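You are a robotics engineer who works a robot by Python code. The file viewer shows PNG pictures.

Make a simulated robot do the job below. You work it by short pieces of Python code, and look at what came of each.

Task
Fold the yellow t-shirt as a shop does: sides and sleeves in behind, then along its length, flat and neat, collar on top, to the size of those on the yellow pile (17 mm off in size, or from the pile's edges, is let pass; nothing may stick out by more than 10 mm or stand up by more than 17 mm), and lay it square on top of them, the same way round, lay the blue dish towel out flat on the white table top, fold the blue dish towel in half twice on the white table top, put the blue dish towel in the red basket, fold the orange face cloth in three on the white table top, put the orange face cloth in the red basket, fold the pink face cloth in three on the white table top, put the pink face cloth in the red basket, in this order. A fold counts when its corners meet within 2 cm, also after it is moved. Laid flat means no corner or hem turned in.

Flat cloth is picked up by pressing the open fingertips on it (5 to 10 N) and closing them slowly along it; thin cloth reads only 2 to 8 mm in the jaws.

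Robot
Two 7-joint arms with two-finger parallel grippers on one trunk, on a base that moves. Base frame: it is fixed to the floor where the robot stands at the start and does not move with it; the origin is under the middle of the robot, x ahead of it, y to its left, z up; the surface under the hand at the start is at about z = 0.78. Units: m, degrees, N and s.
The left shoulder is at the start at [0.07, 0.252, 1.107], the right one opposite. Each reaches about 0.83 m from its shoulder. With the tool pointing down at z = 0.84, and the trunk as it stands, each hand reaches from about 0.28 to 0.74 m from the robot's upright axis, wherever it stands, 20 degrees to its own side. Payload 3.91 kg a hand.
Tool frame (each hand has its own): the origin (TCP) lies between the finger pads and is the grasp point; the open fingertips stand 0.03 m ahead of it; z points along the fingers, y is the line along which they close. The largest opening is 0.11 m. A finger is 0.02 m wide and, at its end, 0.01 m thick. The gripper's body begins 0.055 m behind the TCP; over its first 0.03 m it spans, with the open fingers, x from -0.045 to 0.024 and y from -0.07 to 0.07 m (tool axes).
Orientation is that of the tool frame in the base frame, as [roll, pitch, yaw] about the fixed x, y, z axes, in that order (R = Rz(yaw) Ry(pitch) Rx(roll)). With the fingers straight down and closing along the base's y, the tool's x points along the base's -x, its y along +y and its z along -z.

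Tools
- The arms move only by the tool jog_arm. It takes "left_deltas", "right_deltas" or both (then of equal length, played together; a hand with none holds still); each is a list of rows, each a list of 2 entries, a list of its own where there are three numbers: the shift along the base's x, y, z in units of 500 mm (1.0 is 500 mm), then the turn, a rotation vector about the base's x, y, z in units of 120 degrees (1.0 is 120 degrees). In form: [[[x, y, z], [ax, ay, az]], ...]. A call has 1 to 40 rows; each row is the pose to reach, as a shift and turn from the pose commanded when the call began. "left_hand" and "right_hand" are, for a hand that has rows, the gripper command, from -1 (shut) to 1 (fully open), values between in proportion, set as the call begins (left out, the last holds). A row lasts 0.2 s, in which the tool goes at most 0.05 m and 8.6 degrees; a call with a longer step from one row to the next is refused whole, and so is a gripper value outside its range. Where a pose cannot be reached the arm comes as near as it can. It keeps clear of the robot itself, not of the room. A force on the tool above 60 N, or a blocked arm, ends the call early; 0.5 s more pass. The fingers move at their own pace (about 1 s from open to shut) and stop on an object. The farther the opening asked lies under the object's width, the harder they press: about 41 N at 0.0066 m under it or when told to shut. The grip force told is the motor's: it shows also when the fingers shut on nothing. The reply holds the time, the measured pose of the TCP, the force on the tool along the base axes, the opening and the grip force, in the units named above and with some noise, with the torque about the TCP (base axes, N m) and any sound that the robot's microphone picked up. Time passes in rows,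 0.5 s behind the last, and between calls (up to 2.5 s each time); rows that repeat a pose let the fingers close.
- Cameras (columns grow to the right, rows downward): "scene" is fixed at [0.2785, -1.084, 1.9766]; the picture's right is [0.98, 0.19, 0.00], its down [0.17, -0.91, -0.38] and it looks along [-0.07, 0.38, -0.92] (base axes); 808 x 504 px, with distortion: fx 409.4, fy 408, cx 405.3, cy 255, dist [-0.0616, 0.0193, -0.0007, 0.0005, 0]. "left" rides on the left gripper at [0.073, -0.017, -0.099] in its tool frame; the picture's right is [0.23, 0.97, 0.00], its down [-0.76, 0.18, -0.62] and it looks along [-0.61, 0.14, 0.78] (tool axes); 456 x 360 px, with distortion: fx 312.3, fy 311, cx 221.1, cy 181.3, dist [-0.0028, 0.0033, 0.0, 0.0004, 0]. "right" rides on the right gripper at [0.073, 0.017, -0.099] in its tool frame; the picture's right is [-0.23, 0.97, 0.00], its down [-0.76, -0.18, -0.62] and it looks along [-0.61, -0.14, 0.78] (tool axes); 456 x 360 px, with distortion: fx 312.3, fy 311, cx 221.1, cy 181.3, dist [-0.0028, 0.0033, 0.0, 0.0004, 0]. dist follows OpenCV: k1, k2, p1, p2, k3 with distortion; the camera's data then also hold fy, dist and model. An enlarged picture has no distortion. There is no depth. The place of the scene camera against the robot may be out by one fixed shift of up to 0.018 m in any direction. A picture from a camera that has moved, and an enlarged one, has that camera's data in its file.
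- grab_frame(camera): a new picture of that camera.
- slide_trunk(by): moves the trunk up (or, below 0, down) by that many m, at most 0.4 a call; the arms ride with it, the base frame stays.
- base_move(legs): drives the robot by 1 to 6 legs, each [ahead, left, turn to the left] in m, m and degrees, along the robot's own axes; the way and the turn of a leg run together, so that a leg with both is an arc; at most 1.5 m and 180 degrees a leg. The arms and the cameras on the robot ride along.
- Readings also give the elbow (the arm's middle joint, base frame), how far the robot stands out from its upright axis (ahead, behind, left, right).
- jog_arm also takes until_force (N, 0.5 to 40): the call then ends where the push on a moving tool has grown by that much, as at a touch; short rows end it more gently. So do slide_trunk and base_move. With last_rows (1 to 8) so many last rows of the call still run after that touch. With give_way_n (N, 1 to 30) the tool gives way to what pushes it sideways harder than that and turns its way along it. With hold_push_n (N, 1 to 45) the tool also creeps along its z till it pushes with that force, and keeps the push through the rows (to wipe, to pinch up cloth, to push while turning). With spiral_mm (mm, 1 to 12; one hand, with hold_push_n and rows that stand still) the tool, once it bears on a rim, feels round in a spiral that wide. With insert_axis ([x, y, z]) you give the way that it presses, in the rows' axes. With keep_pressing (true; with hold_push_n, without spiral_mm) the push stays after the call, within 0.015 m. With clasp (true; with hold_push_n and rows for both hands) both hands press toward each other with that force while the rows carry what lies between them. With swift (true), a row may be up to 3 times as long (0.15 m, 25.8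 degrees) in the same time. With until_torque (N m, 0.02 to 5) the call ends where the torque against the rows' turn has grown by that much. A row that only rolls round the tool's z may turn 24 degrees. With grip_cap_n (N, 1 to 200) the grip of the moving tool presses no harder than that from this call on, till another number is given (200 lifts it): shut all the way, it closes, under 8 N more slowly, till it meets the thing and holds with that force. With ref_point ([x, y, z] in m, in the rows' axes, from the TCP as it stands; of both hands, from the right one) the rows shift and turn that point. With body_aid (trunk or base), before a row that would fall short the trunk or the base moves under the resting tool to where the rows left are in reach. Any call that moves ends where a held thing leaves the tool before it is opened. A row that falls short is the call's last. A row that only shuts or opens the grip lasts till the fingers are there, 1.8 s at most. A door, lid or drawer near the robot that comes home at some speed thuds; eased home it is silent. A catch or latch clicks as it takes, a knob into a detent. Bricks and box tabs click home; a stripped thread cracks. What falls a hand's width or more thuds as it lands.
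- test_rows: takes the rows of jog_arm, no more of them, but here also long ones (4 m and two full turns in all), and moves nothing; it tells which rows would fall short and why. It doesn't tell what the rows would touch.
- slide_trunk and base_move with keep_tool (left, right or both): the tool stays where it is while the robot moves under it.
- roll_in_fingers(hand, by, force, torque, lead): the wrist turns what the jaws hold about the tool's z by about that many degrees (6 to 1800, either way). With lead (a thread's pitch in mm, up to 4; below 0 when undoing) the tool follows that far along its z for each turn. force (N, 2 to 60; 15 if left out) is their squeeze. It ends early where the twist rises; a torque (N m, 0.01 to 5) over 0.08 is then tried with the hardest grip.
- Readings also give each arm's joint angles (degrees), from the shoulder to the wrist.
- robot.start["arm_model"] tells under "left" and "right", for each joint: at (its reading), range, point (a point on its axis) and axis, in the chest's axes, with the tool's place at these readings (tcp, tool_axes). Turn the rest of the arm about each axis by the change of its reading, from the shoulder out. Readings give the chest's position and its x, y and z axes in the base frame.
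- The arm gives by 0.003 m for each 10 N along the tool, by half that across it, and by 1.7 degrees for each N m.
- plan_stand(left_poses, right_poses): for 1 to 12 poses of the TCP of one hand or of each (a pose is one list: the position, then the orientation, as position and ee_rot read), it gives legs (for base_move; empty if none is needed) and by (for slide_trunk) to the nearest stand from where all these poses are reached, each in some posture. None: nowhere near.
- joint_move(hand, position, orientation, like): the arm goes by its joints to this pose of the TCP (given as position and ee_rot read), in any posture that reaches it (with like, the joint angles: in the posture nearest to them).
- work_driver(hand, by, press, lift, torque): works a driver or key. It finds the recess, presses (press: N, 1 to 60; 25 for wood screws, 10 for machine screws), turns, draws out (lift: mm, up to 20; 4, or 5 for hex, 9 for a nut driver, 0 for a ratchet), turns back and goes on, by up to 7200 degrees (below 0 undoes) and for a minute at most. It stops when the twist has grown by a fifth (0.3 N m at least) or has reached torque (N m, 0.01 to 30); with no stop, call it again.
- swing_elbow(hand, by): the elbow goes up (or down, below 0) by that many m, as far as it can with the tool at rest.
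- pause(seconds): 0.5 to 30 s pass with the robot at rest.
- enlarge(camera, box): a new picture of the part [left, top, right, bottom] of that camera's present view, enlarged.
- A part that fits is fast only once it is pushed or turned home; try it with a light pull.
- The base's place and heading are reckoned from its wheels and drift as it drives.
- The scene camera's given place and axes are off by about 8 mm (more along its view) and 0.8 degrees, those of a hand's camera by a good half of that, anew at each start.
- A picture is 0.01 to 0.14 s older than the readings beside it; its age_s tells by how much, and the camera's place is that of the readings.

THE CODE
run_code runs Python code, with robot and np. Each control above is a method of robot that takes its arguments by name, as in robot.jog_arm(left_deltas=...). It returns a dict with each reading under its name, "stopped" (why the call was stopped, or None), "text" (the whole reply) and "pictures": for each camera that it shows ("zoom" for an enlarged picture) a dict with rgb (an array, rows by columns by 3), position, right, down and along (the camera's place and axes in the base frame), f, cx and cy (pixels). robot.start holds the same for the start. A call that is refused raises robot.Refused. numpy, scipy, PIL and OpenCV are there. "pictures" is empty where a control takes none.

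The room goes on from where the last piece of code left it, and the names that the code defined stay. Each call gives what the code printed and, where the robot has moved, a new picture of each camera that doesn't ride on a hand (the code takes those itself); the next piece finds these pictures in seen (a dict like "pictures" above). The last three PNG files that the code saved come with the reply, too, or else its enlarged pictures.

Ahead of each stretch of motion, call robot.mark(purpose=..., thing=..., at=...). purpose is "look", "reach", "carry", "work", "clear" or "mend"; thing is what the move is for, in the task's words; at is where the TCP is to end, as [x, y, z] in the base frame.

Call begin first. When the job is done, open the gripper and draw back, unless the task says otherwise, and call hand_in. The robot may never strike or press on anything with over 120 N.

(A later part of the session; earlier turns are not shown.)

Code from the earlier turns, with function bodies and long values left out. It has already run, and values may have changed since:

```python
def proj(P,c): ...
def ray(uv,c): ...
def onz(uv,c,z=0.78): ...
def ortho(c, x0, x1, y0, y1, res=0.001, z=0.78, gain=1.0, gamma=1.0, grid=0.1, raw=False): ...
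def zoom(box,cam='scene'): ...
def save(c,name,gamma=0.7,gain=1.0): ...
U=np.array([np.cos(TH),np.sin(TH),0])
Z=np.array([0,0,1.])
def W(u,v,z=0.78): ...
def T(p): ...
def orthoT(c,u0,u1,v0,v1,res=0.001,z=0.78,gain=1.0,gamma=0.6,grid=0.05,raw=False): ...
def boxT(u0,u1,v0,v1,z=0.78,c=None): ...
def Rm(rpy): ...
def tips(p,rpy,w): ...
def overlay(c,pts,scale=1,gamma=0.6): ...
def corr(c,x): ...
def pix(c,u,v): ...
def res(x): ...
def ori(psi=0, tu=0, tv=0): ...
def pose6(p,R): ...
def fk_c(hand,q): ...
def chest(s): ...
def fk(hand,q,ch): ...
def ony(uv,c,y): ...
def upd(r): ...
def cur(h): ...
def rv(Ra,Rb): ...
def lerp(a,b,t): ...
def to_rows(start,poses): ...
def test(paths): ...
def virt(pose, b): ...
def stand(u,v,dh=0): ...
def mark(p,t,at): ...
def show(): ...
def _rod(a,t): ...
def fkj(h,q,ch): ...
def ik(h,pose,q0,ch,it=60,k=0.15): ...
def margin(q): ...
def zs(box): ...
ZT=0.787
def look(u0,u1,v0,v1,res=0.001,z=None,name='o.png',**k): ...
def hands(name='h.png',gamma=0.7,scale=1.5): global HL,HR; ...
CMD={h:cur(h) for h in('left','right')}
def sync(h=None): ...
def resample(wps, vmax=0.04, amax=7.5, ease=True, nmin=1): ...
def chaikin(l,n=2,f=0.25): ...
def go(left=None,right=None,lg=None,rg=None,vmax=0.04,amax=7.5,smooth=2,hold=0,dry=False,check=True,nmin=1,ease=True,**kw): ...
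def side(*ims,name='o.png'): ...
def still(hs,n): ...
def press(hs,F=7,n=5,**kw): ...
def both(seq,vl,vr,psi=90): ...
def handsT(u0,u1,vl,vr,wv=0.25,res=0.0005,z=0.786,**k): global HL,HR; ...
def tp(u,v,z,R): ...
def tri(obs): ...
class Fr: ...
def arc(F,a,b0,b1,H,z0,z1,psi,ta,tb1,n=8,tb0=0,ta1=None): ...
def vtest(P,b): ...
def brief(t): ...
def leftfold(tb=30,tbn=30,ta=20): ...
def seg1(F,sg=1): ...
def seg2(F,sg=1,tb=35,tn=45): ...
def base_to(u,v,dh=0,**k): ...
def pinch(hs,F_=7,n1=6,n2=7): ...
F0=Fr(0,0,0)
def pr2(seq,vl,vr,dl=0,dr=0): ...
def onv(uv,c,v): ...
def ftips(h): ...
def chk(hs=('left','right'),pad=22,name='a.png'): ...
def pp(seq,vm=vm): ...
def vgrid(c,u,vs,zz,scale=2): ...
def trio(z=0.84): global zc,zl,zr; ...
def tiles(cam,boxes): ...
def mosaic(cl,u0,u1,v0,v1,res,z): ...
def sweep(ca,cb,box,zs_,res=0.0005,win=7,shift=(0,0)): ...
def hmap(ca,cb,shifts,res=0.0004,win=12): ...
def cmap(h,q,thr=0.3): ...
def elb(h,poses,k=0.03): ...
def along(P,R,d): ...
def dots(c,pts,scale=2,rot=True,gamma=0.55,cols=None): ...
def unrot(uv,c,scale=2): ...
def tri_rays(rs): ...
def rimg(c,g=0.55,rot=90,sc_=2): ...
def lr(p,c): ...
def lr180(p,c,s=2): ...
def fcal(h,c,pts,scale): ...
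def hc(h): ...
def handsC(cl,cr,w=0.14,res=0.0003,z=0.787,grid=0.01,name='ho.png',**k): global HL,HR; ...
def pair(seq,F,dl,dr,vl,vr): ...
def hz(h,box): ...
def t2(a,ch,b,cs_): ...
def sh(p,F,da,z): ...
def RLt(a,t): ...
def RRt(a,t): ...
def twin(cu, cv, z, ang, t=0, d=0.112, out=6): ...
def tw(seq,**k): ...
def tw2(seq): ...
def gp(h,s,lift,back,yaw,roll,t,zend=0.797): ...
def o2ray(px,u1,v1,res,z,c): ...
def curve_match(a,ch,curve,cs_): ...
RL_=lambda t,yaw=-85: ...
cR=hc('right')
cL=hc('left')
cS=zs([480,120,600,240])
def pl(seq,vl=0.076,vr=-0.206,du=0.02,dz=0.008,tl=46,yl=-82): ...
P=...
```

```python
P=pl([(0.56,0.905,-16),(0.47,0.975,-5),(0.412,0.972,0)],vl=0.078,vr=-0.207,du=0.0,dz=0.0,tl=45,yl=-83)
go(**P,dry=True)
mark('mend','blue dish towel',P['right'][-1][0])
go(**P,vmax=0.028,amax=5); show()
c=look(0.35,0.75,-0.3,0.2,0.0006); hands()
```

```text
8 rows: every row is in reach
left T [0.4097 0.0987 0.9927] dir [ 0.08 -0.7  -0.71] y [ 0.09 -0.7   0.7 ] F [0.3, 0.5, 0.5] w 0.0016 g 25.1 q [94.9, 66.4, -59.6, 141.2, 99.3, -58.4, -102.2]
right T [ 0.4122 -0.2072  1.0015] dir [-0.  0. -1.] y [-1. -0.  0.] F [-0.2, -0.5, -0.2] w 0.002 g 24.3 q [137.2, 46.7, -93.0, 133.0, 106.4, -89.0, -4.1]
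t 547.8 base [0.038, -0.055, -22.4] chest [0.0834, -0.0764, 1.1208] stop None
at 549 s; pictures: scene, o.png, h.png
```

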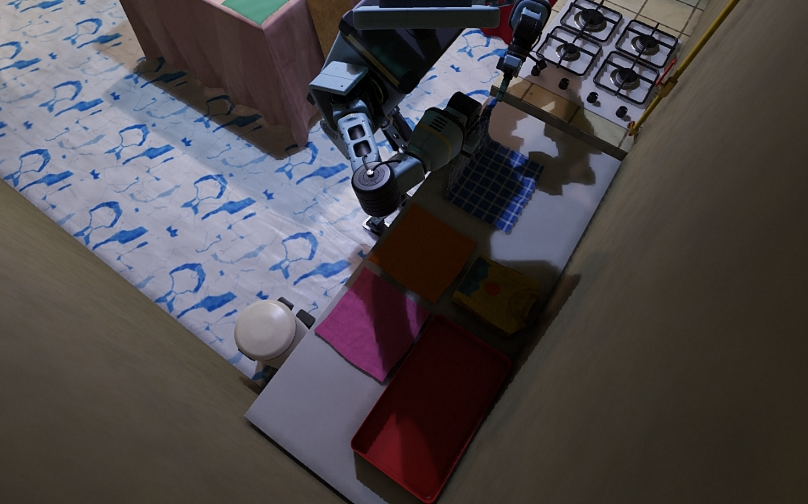

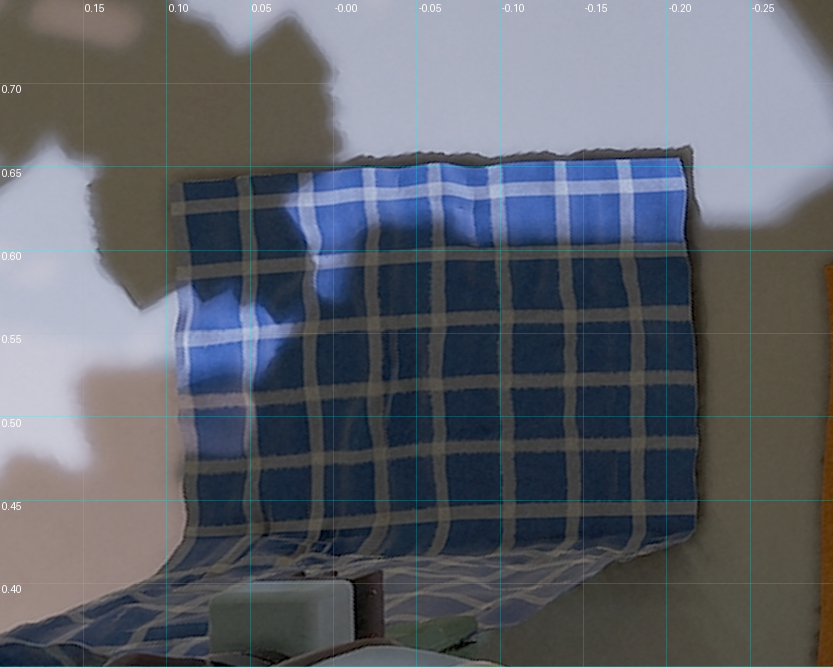

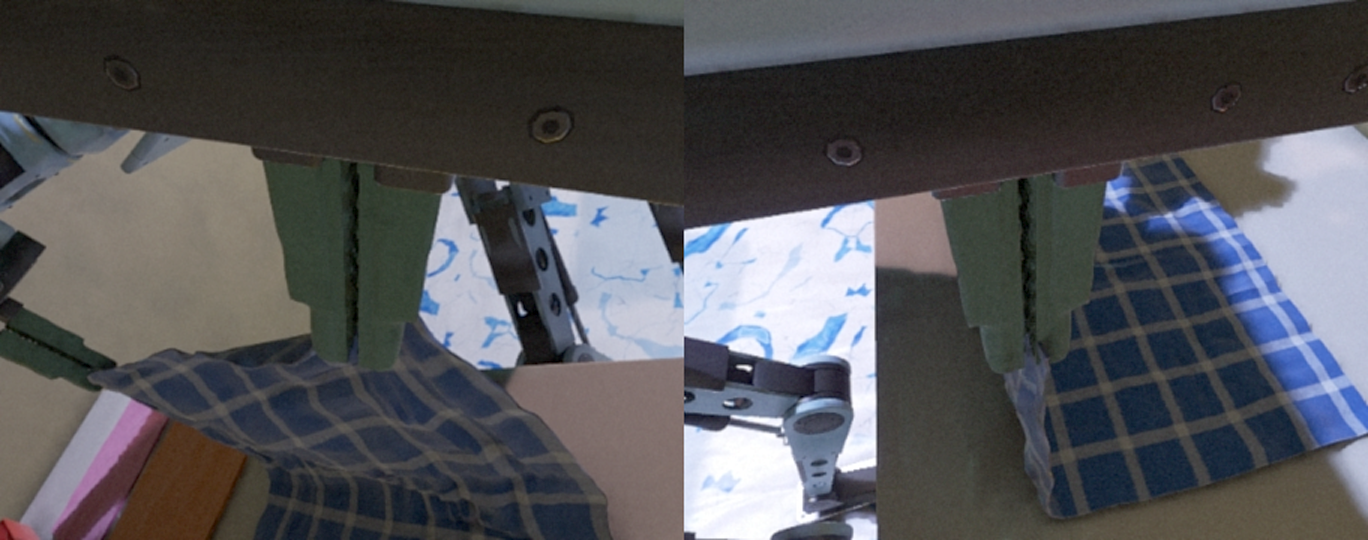

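```python
Lq=[(0.465,0.945),(0.545,0.877),(0.612,0.816)]; Rq=[(0.47,0.955,-6),(0.55,0.888,-16),(0.617,0.823,-26)]
P=dict(left=[tp(u,v,z,RL_(45,-85)) for (u,z),v in zip(Lq,(0.078,0.080,0.083))],right=[F0.tip(u,v,z,90,t) for (u,z,t),v in zip(Rq,(-0.208,-0.207,-0.205))])
mark('work','blue dish towel',P['right'][-1][0])
go(**P,vmax=0.022,amax=5); show()
c=look(0.35,0.75,-0.3,0.2,0.0006); handsC((0.60,0.07),(0.60,-0.19),w=0.16)
```

```text
left T [0.6107 0.1043 0.8365] dir [ 0.06 -0.71 -0.71] y [ 0.06 -0.7   0.71] F [0.3, 0.3, 0.6] w 0.0016 g 25.1 q [85.7, 43.0, -65.2, 89.8, 100.9, -59.7, -143.0]
right T [ 0.6303 -0.2048  0.8496] dir [-0.44 -0.   -0.9 ] y [-0.9   0.    0.44] F [-0.1, -0.2, -0.1] w 0.002 g 24.8 q [114.3, 16.0, -100.2, 51.1, 108.6, -99.8, -55.1]
t 552.1 base [0.038, -0.055, -22.4] chest [0.0834, -0.0764, 1.1215] stop None
at 552 s; pictures: scene, o.png, ho.png
```

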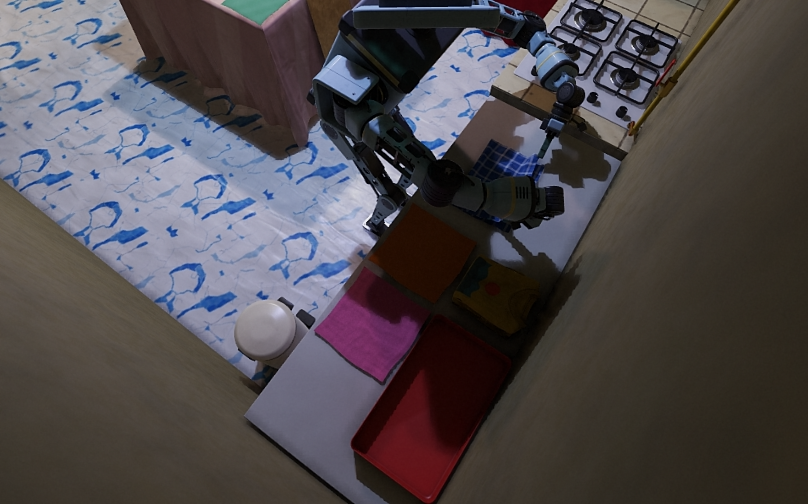

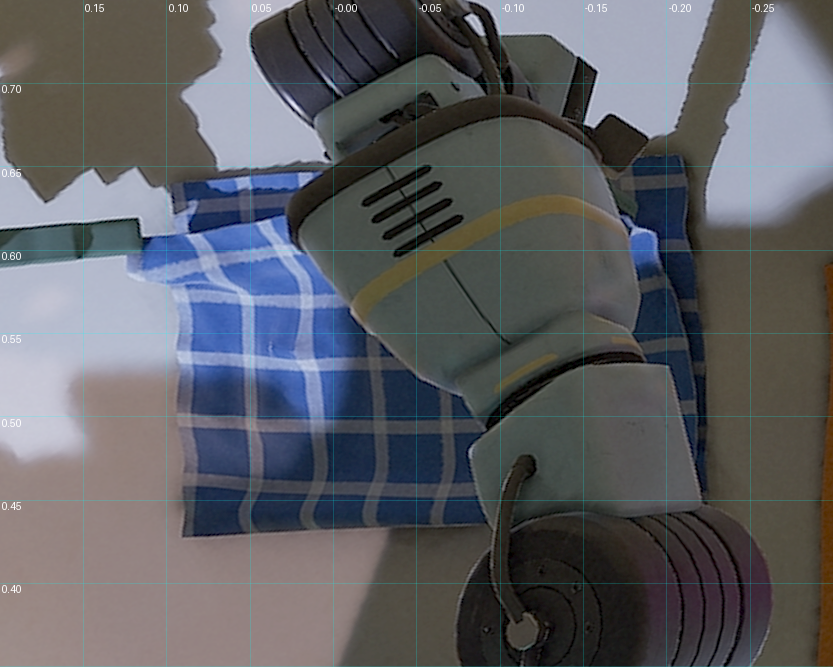

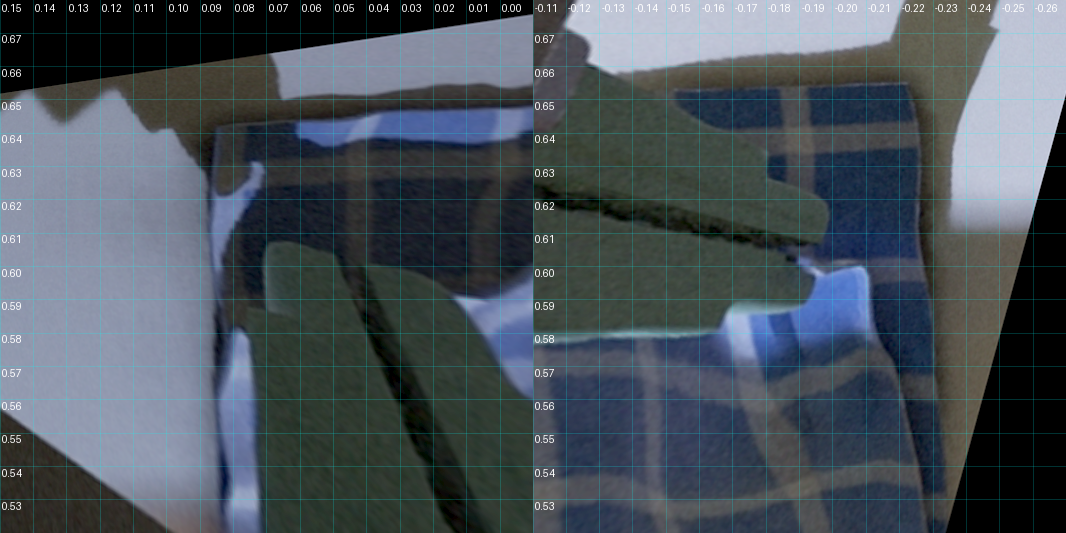

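```python
Lf=tp(0.642,0.085,0.80,RL_(45,-86)); Rf=F0.tip(0.635,-0.210,0.798,90,-28)
go(left=[Lf],right=[Rf],vmax=0.012,hold=1); show()
mark('clear','blue dish towel',along(Rf[0],Rf[1],-0.03)[0])
go(left=[Lf],right=[Rf],lg=0.018,rg=0.024,nmin=2,check=False)
go(left=[(Lf[0]-0.02*Lf[1][:,2]+0.003*Z,Lf[1]),tp(0.63,0.125,0.86,RL_(35,-75))],right=[(Rf[0]-0.018*Rf[1][:,2]+0.006*U,Rf[1]),F0.tip(0.64,-0.205,0.865,90,-15)],vmax=0.02)
handsC((0.60,0.06),(0.60,-0.19),w=0.16); c=look(0.35,0.75,-0.3,0.2,0.0006)
```

```text
left T [0.6405 0.1061 0.8214] dir [ 0.05 -0.71 -0.71] y [ 0.05 -0.71  0.71] F [0.3, 0.3, 0.7] w 0.0016 g 24.9 q [86.3, 38.1, -64.4, 79.4, 102.3, -62.3, -150.1]
right T [ 0.6496 -0.2102  0.8243] dir [-0.47 -0.   -0.88] y [-0.88  0.    0.47] F [-0.6, -0.2, 0.1] w 0.002 g 25.0 q [110.8, 8.0, -100.7, 32.4, 107.1, -102.3, -65.4]
t 553.4 base [0.038, -0.055, -22.4] chest [0.0833, -0.0764, 1.1215] stop None
at 556 s; pictures: scene, ho.png, o.png
```

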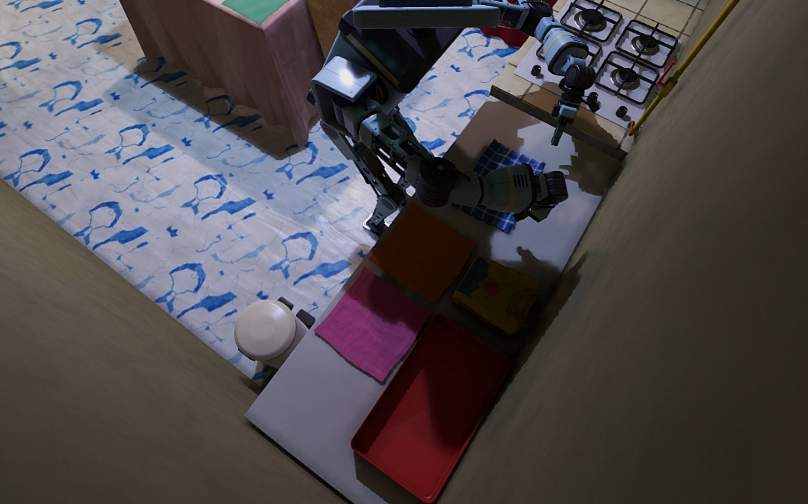

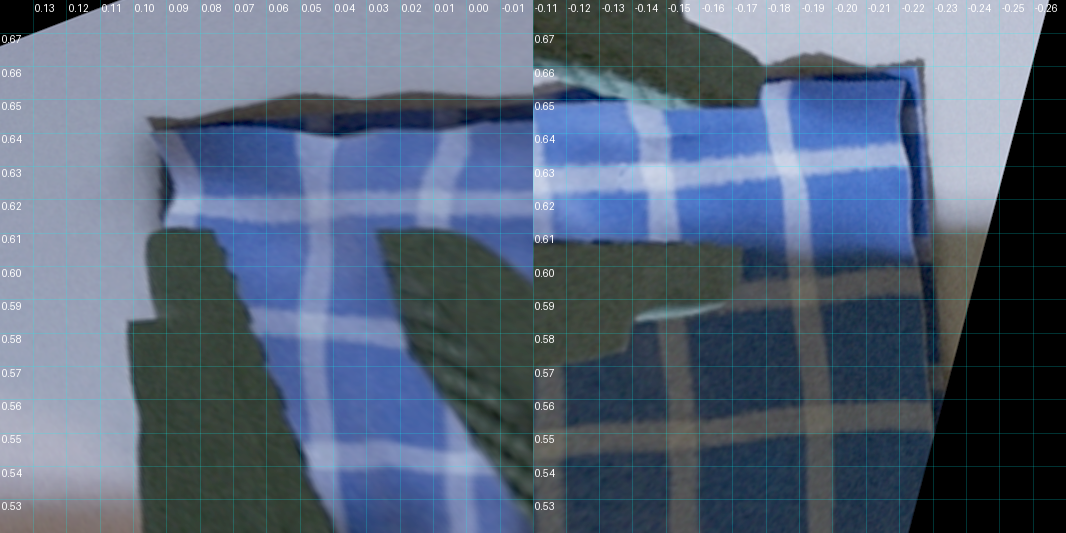

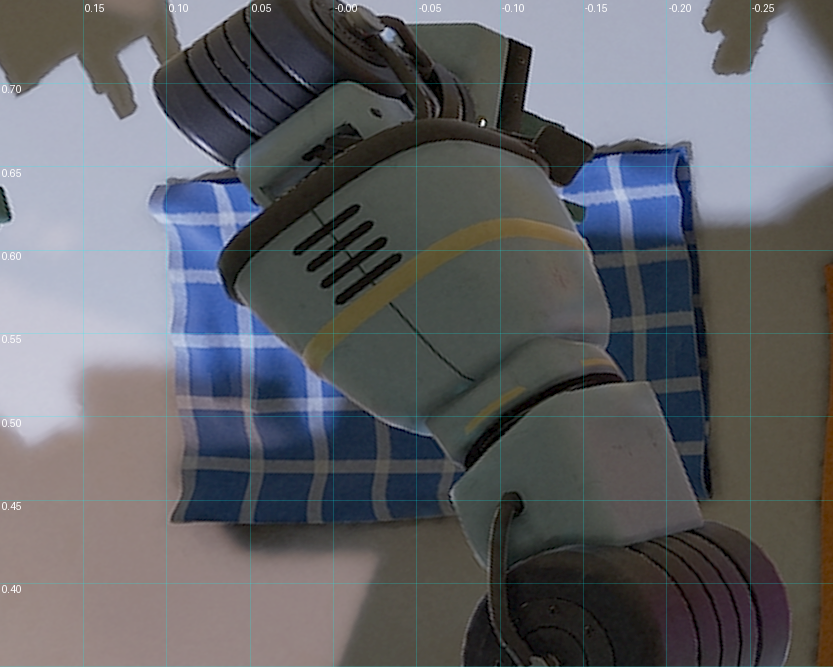

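```python
mark('reach','blue dish towel',F0.tip(0.545,-0.071,0.786,93,0)[0])
go(left=[tp(0.59,0.16,0.90,RL_(30,-50)),tp(0.54,0.19,0.93,RL_(30,-25)),tp(0.52,0.20,0.94,RL_(30,-10))],
   right=[F0.tip(0.58,-0.12,0.85,92,-5),F0.tip(0.545,-0.071,0.815,93,0),F0.tip(0.545,-0.071,0.7875,93,0)],lg=0.06,rg=0.09,vmax=0.03)
press(['right'],3.5,3); show()
P0=CMD['right']; z0=(P0[0]+0.03*P0[1][:,2])[2]; print(z0)
path=[F0.tip(0.545+(0.4555-0.545)*s**1.5,-0.071+0.024*s,z0,93-93*s,0) for s in np.linspace(0,1,7)[1:]]
go(right=path,dry=True,vmax=0.015,amax=6.5,smooth=0)
```

```text
left T [0.5054 0.2025 0.9661] dir [ 0.5  -0.09 -0.86] y [ 0.85 -0.15  0.51] F [0.2, 0.4, 0.4] w 0.0605 g 0.2 q [101.4, 63.4, -66.6, 137.7, 63.8, -86.2, -29.2]
right T [ 0.5457 -0.071   0.8147] dir [-0.  0. -1.] y [-1.   -0.06  0.  ] F [-0.9, -1.0, 3.6] w 0.0905 g 0.1 q [116.8, 15.5, -105.9, 91.9, 87.6, -73.6, -16.2]
t 559.3 base [0.038, -0.055, -22.4] chest [0.0829, -0.0762, 1.1221] stop None
0.7847002284625892
16 rows: every row is in reach
at 559 s; pictures: scene
```

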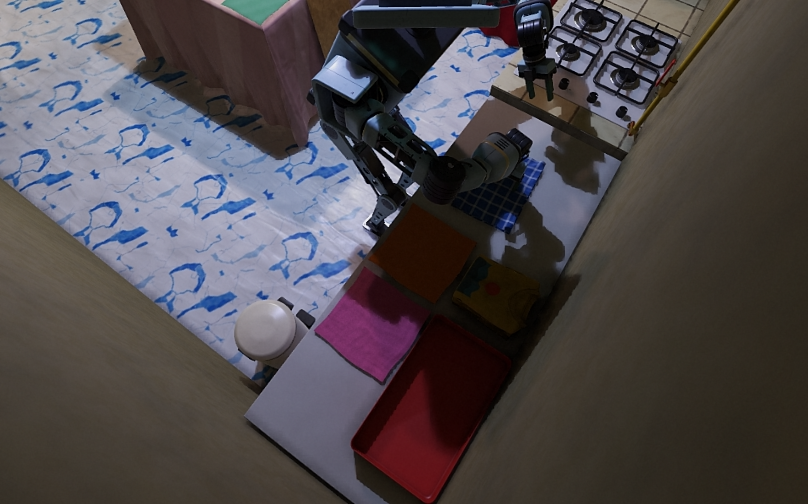

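```python
mark('work','blue dish towel',path[-1][0])
go(right=path,vmax=0.015,amax=6,smooth=0,hold_push_n=3.5); show()
c=look(0.25,0.70,-0.28,0.2,0.0006); hands()
```

```text
left T [0.5055 0.2025 0.966 ] dir [ 0.5  -0.09 -0.86] y [ 0.85 -0.15  0.51] F [0.2, 0.4, 0.4] w 0.0605 g 0.0 q [101.4, 63.4, -66.6, 137.7, 63.8, -86.2, -29.2]
right T [ 0.4556 -0.047   0.8137] dir [ 0.01 -0.   -1.  ] y [ 0.01  1.   -0.  ] F [0.3, -1.8, 4.8] w 0.0901 g 0.0 q [111.0, 15.2, -100.8, 108.0, 78.4, -80.4, 94.8]
t 563.1 base [0.038, -0.055, -22.4] chest [0.083, -0.0763, 1.122] stop None
at 563 s; pictures: scene, o.png, h.png
```

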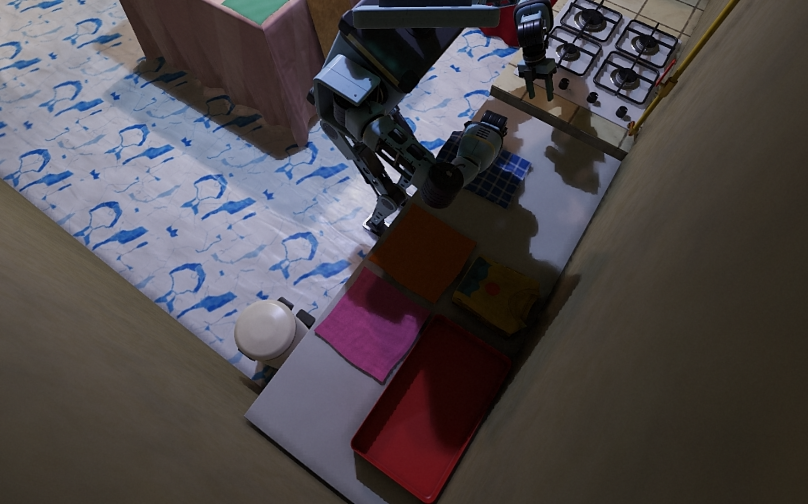

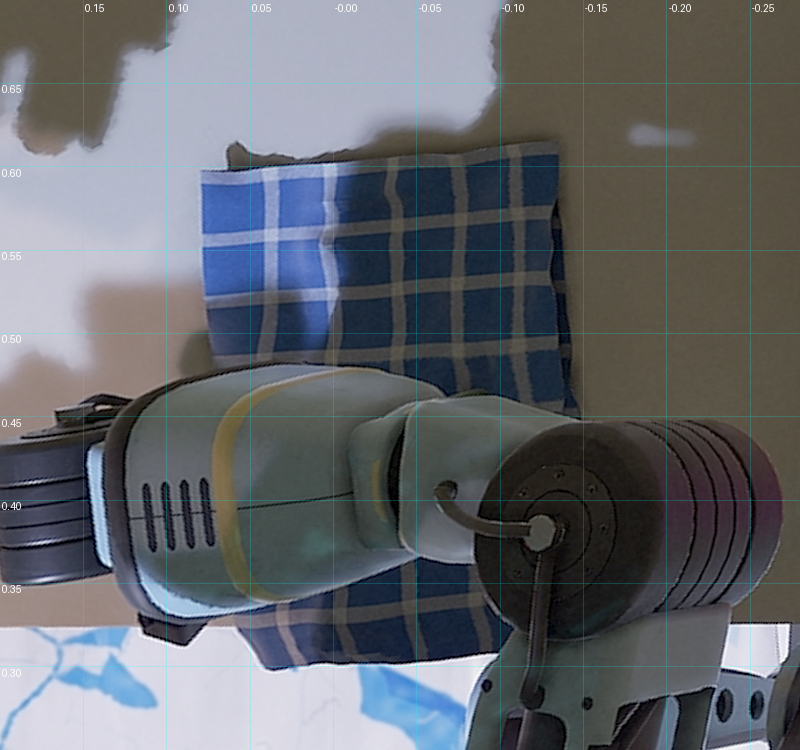

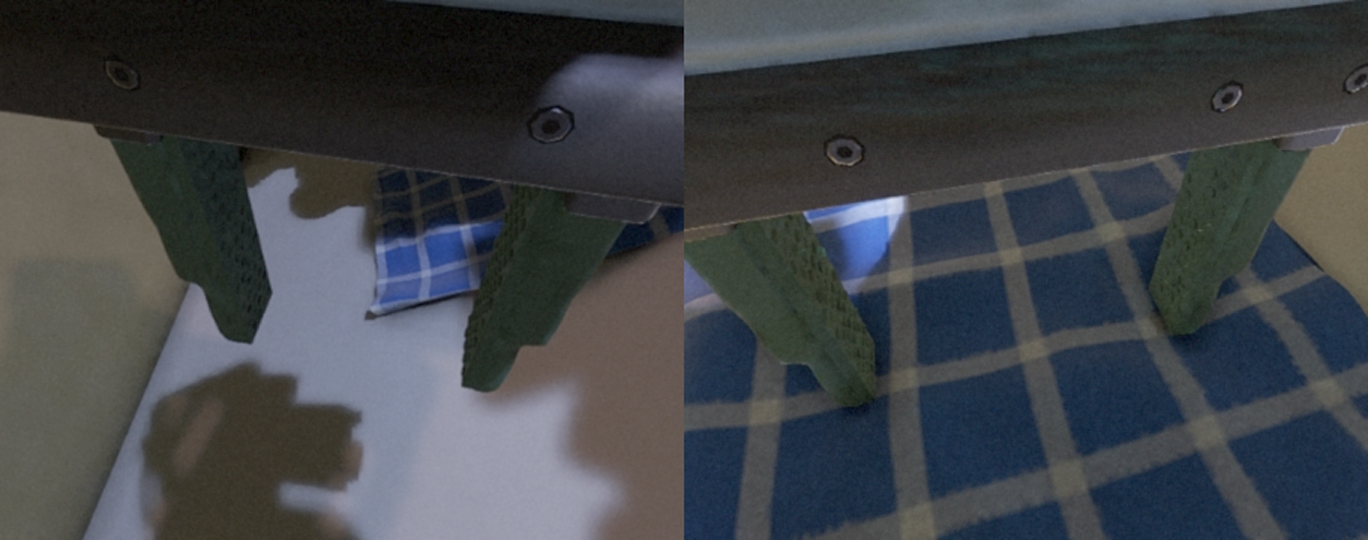

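```python
z0=(CMD['right'][0]+0.03*CMD['right'][1][:,2])[2]
go(right=[F0.tip(0.453,-0.047,z0,-4.5,0)],amax=3,smooth=0,hold_push_n=3.5)
mark('reach','blue dish towel',F0.tip(0.50,-0.14,0.87,90,30)[0])
go(left=[tp(0.51,0.15,0.92,F0.R(-90,30)),tp(0.50,0.10,0.89,F0.R(-90,40)),tp(0.495,0.06,0.87,F0.R(-90,48))],right=[F0.tip(0.453,-0.047,0.83,-4.5,0),F0.tip(0.475,-0.10,0.87,45,20),F0.tip(0.495,-0.135,0.87,90,48)],lg=0.075,rg=0.075,vmax=0.035)
show()
base_to(-0.155,-0.04); show()
c=look(0.22,0.70,-0.28,0.2,0.0006); hands()
```

```text
left T [0.4732 0.0598 0.8898] dir [ 0.74  0.   -0.67] y [0.67 0.   0.74] F [0.1, 0.3, 0.4] w 0.0753 g 0.1 q [94.4, 31.0, -90.4, 140.0, 18.3, -108.2, 6.3]
right T [ 0.4727 -0.1349  0.8883] dir [ 0.74 -0.   -0.67] y [-0.67 -0.   -0.74] F [-0.1, -0.7, -0.4] w 0.0753 g 0.2 q [132.7, 19.1, -125.0, 139.7, 35.2, -90.0, 41.4]
t 567.8 base [0.038, -0.055, -22.4] chest [0.0832, -0.0762, 1.1225] stop None
base at [-0.154 -0.042  0.   ] -23.1
left T [0.2635 0.0558 0.8902] dir [ 0.74  0.   -0.67] y [0.67 0.   0.74] F [0.2, 0.5, 0.6] w 0.0753 g 0.0 q [94.4, 31.0, -90.3, 140.0, 18.4, -108.2, 6.3]
right T [ 0.2627 -0.1395  0.8889] dir [ 0.74 -0.01 -0.67] y [-0.67  0.   -0.74] F [-0.4, -0.4, -0.7] w 0.0753 g 0.1 q [132.8, 19.3, -124.9, 139.8, 35.3, -90.0, 41.4]
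t 569.8 base [-0.1586, 0.021, -23.1] chest [-0.1115, 0.0026, 1.1224] stop None
at 570 s; pictures: scene, o.png, h.png
```

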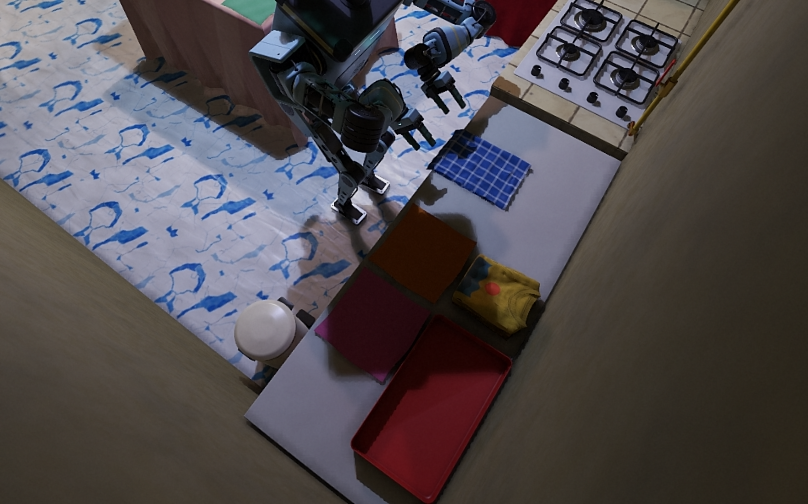

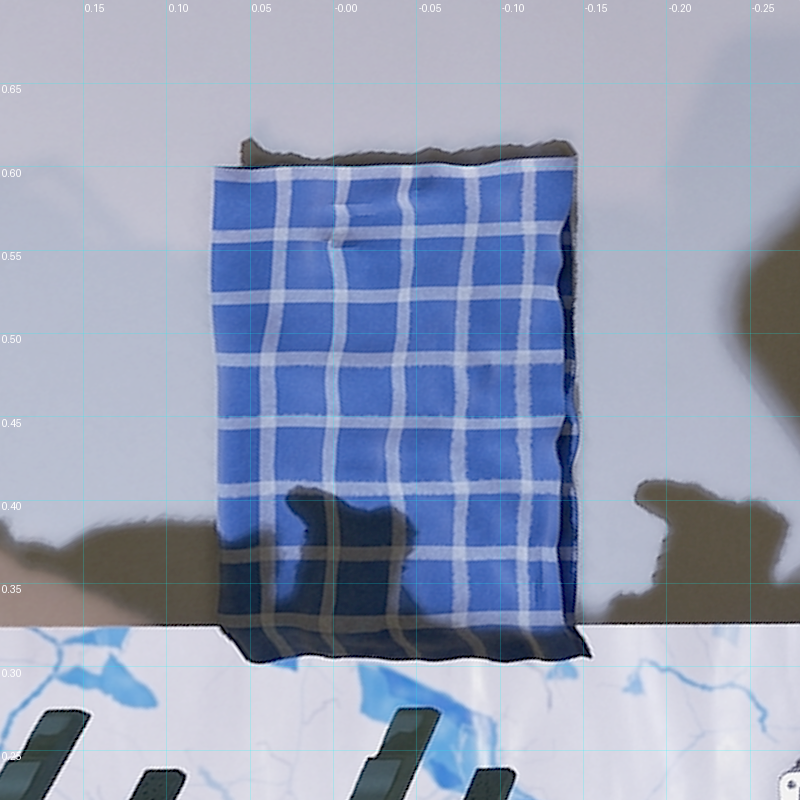

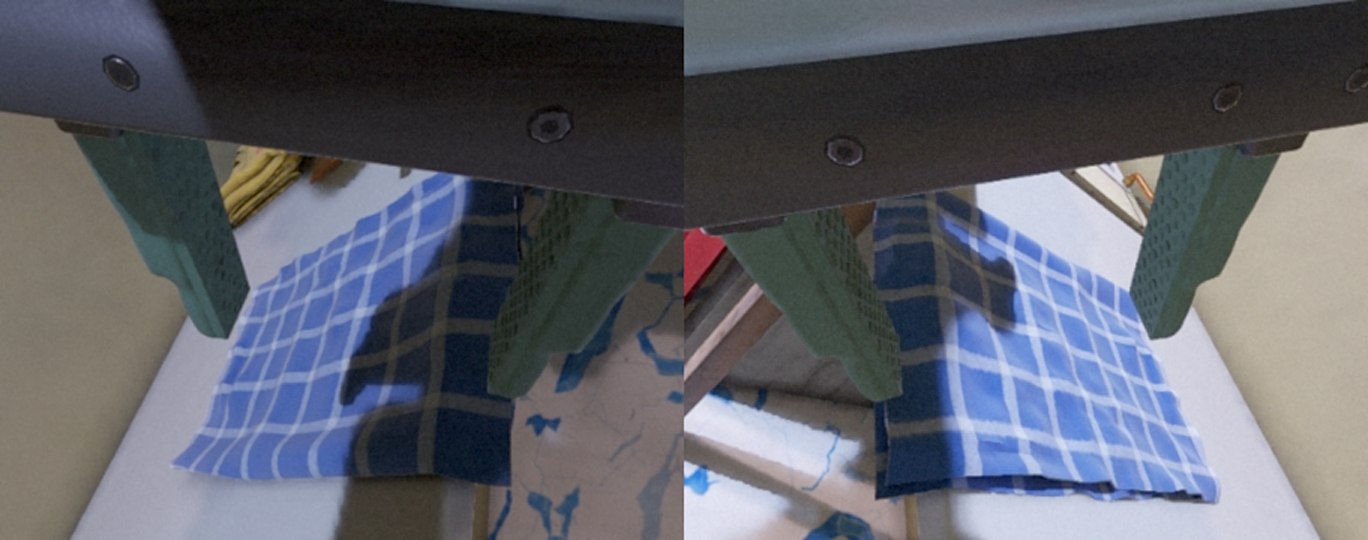

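```python
cl,cr=hc('left'),hc('right')
print('NL',tri_rays([lr180((510,487),cl,1.5),o2ray((252,661),0.70,0.2,0.0006,ZT,c)]))
print('NR',tri_rays([lr180((193,497),cr,1.5),o2ray((591,657),0.70,0.2,0.0006,ZT,c)]))
print('FL',tri_rays([lr180((169,464),cl,1.5),o2ray((215,167),0.70,0.2,0.0006,ZT,c)]))
print('FR',tri_rays([lr180((1215-684,501),cr,1.5),o2ray((575,157),0.70,0.2,0.0006,ZT,c)]))
handsC((0.37,0.04),(0.37,-0.13),w=0.16)
```

```text
NL (array([0.2982, 0.0654, 0.7675]), [0.0016, 0.0016])
NR (array([ 0.3002, -0.1499,  0.7709]), [0.0045, 0.0045])
FL (array([0.6002, 0.0543, 0.8041]), [0.0025, 0.0025])
FR (array([ 0.6054, -0.1552,  0.789 ]), [0.0077, 0.0077])
at 570 s; pictures: ho.png
```

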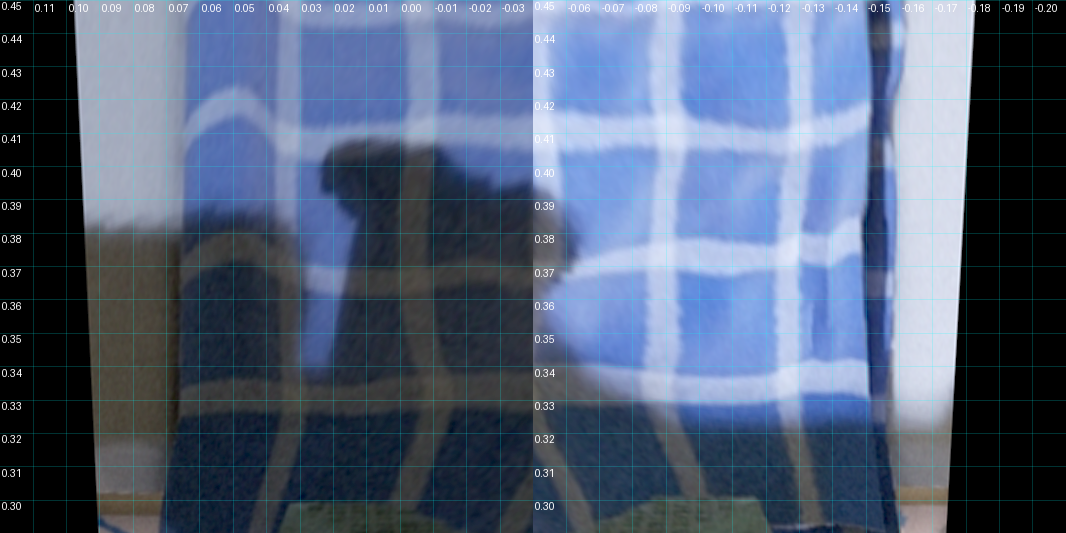

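```python
vl,vr=0.051,-0.137
P=pr2([(0.287,0.82,57),(0.290,0.785,66),(0.305,0.782,68),(0.320,0.786,68)],vl,vr)
go(**P,dry=True)
mark('reach','blue dish towel',P['right'][-1][0])
go(**P,vmax=0.02,amax=5); show(); hands()
```

```text
5 rows: every row is in reach
left T [0.2919 0.0508 0.7965] dir [ 0.93  0.   -0.38] y [ 0.38 -0.    0.93] F [0.0, 0.2, 0.5] w 0.0753 g 0.1 q [87.7, 28.5, -110.4, 123.8, -18.3, -99.5, 15.8]
right T [ 0.2923 -0.137   0.7976] dir [ 0.93  0.   -0.38] y [-0.38 -0.   -0.93] F [-0.2, -0.5, -1.1] w 0.0753 g 0.0 q [112.2, 13.8, -136.6, 124.1, 0.9, -103.3, 45.0]
t 571.7 base [-0.159, 0.0211, -23.1] chest [-0.1114, 0.0023, 1.1224] stop None
at 572 s; pictures: scene, h.png
```

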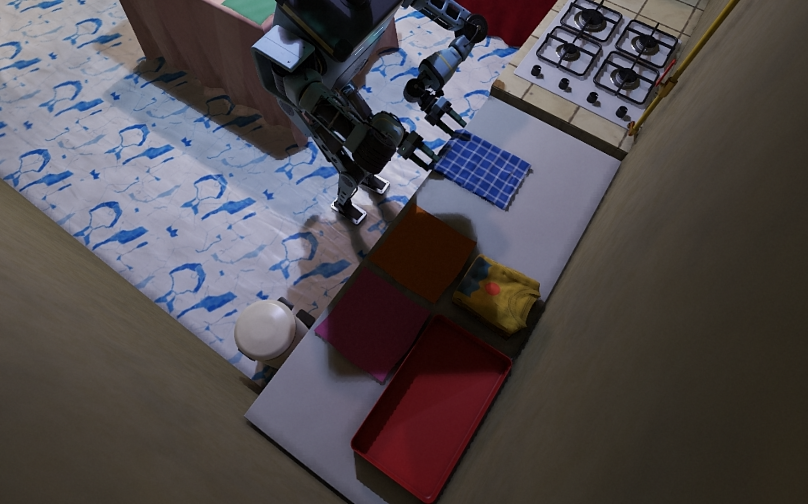

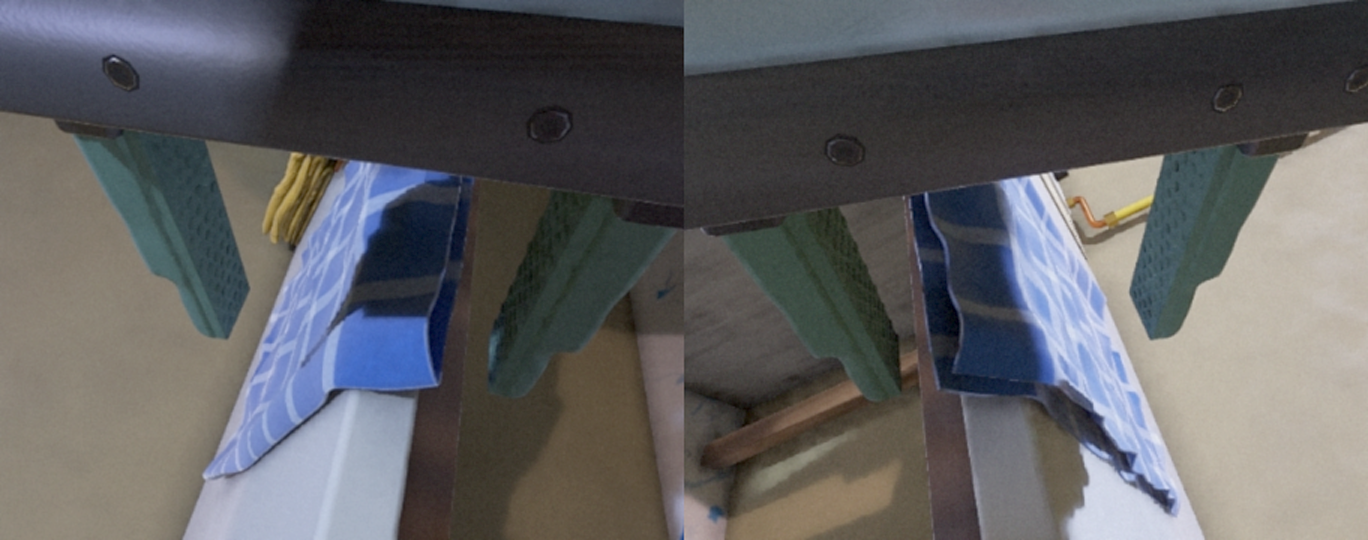

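```python
go(**pr2([(0.330,0.792,68),(0.327,0.817,68)],vl,vr),vmax=0.015,smooth=1)
go(**pr2([(0.3215,0.795,68)],vl,vr),lg=0,rg=0,grip_cap_n=25,nmin=4,ease=False,hold=3); show(); hands()
c=look(0.22,0.70,-0.28,0.2,0.0006)
```

```text
left T [0.2937 0.0508 0.8056] dir [ 0.93  0.   -0.38] y [0.38 0.   0.93] F [0.0, 0.3, 0.5] w 0.0273 g 0.0 q [88.4, 28.7, -109.6, 124.8, -17.3, -99.8, 15.0]
right T [ 0.2938 -0.1366  0.8064] dir [ 0.93  0.   -0.38] y [-0.38  0.   -0.93] F [-0.4, -0.7, -0.7] w 0.0273 g 0.1 q [103.6, 22.2, -125.5, 125.1, -7.2, -102.7, 31.2]
t 574.8 base [-0.159, 0.0211, -23.1] chest [-0.1115, 0.0026, 1.1227] stop None
at 576 s; pictures: scene, h.png, o.png
```

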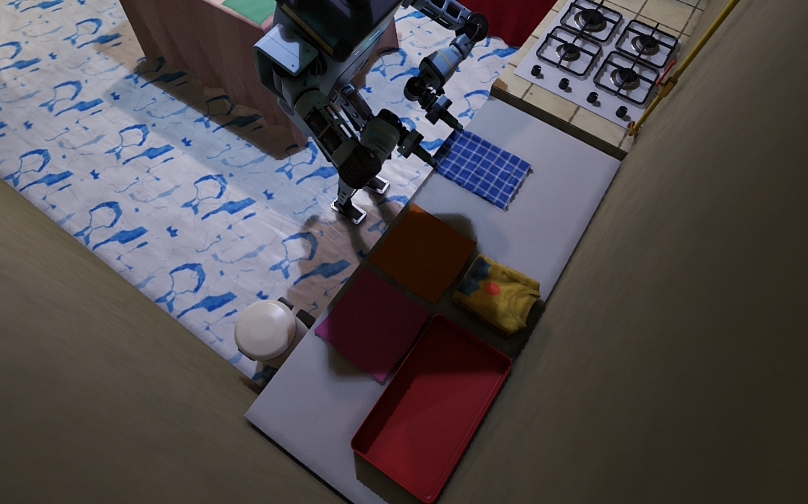

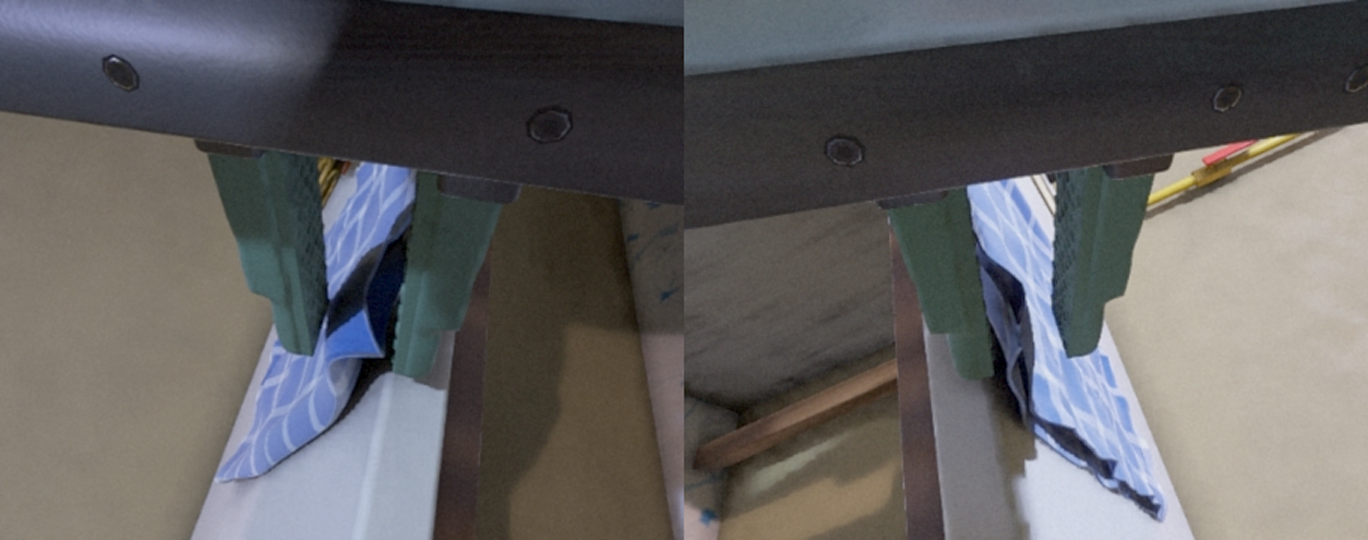

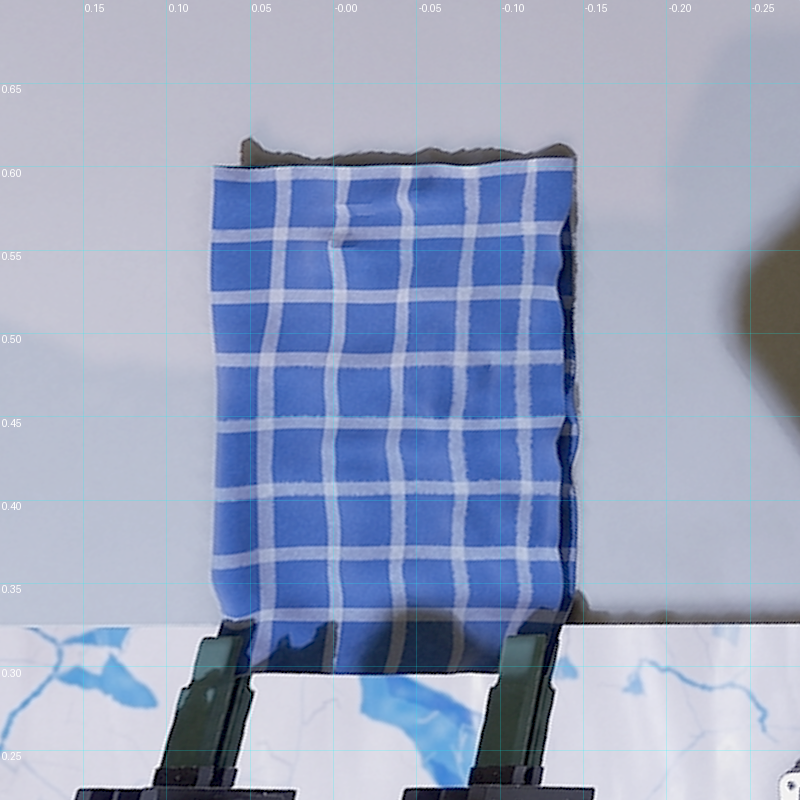

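```python
upd(robot.jog_arm(**still(['left','right'],2),left_hand=-1,right_hand=-1,grip_cap_n=25)); show(); hands()
c=look(0.26,0.40,-0.20,0.12,0.0003)
```

```text
left T [0.2937 0.0509 0.8057] dir [ 0.93  0.   -0.38] y [0.38 0.   0.93] F [0.1, 0.2, 0.5] w 0.0031 g 25.8 q [88.4, 28.8, -109.6, 124.9, -17.4, -99.8, 15.0]
right T [ 0.2938 -0.1366  0.8065] dir [ 0.93  0.   -0.37] y [-0.37  0.   -0.93] F [-0.6, -0.9, -0.9] w 0.0027 g 25.0 q [103.6, 22.2, -125.5, 125.1, -7.3, -102.7, 31.2]
t 576.3 base [-0.159, 0.0211, -23.1] chest [-0.1115, 0.0026, 1.1227] stop None
at 576 s; pictures: scene, h.png, o.png
```

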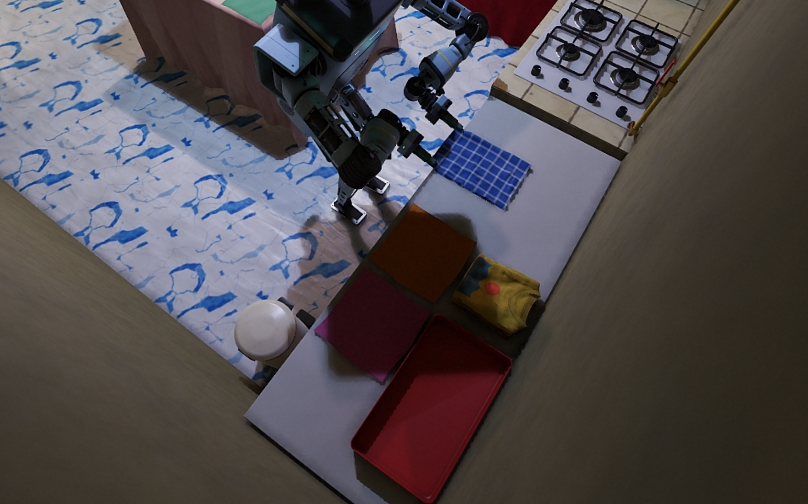

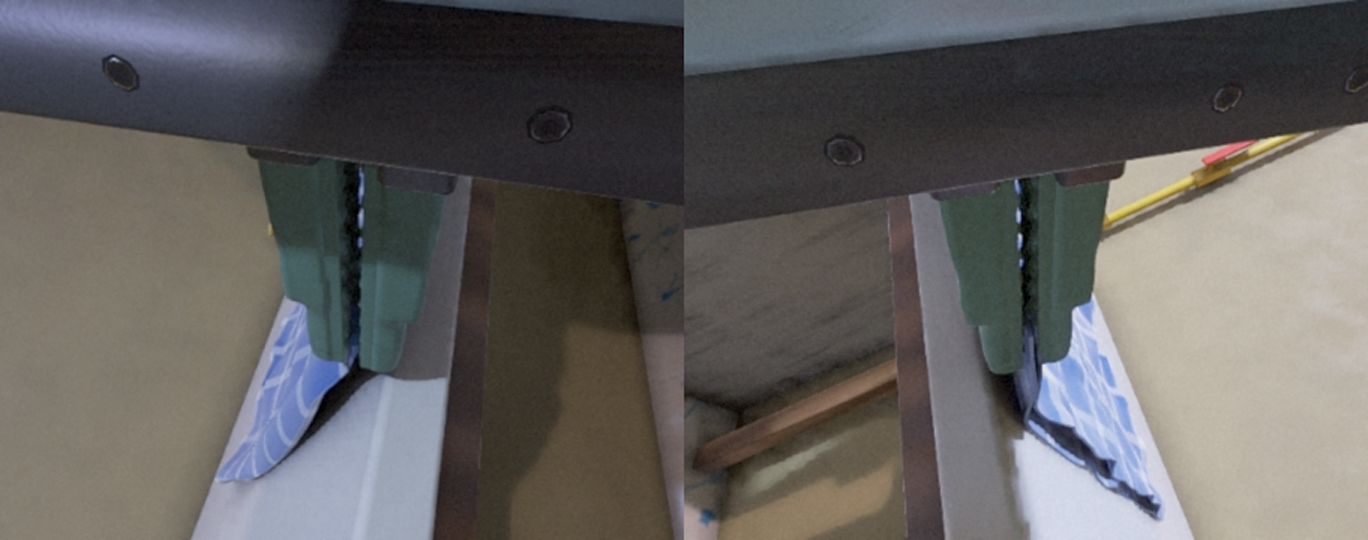

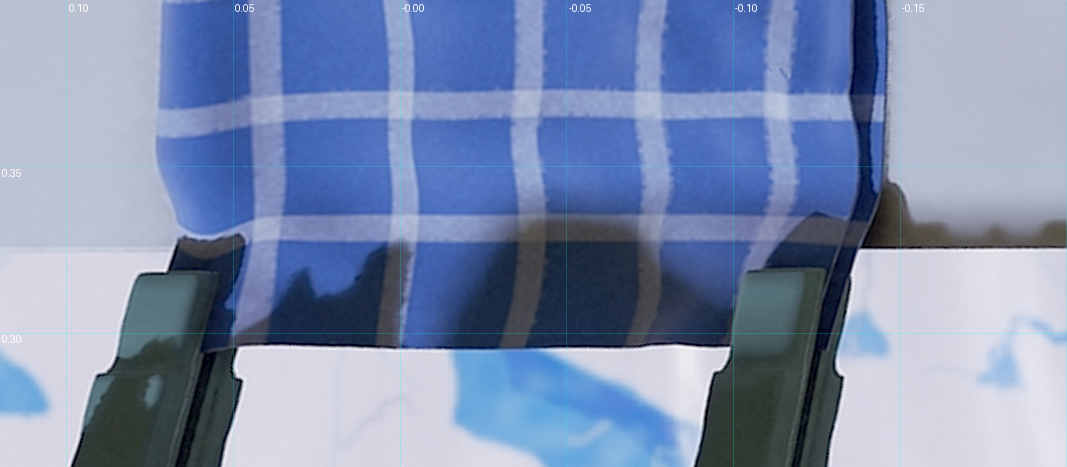

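```python
P=pr2([(0.34,0.82,55),(0.385,0.866,28),(0.428,0.903,4)],vl,vr)
P2=pr2([(0.428,0.903,4),(0.47,0.90,-8),(0.52,0.868,-18),(0.562,0.825,-28),(0.572,0.803,-30)],vl,vr)
print(vtest(P2,stand(0.03,-0.04)))
mark('work','blue dish towel',P2['right'][-1][0])
go(**P,vmax=0.025,amax=6.5)
base_to(0.03,-0.04,keep_tool='both'); show()
c=look(0.30,0.70,-0.28,0.2,0.0006); hands()
```

```text
every row is in reach
base at [ 0.024 -0.039  0.   ] -23.1
left T [0.421  0.0493 0.9324] dir [ 0.07  0.   -1.  ] y [1.   0.   0.07] F [0.1, 0.3, 0.5] w 0.0031 g 25.6 q [105.8, 29.5, -74.7, 124.1, 81.5, -103.8, 1.9]
right T [ 0.4206 -0.1381  0.9332] dir [ 0.07  0.   -1.  ] y [-1.   -0.   -0.07] F [-0.4, -0.3, -0.5] w 0.0027 g 24.7 q [125.4, 32.3, -95.1, 124.7, 89.9, -85.7, 2.0]
t 583.6 base [0.0071, -0.0448, -23.1] chest [0.0547, -0.0658, 1.1222] stop None
at 584 s; pictures: scene, o.png, h.png
```

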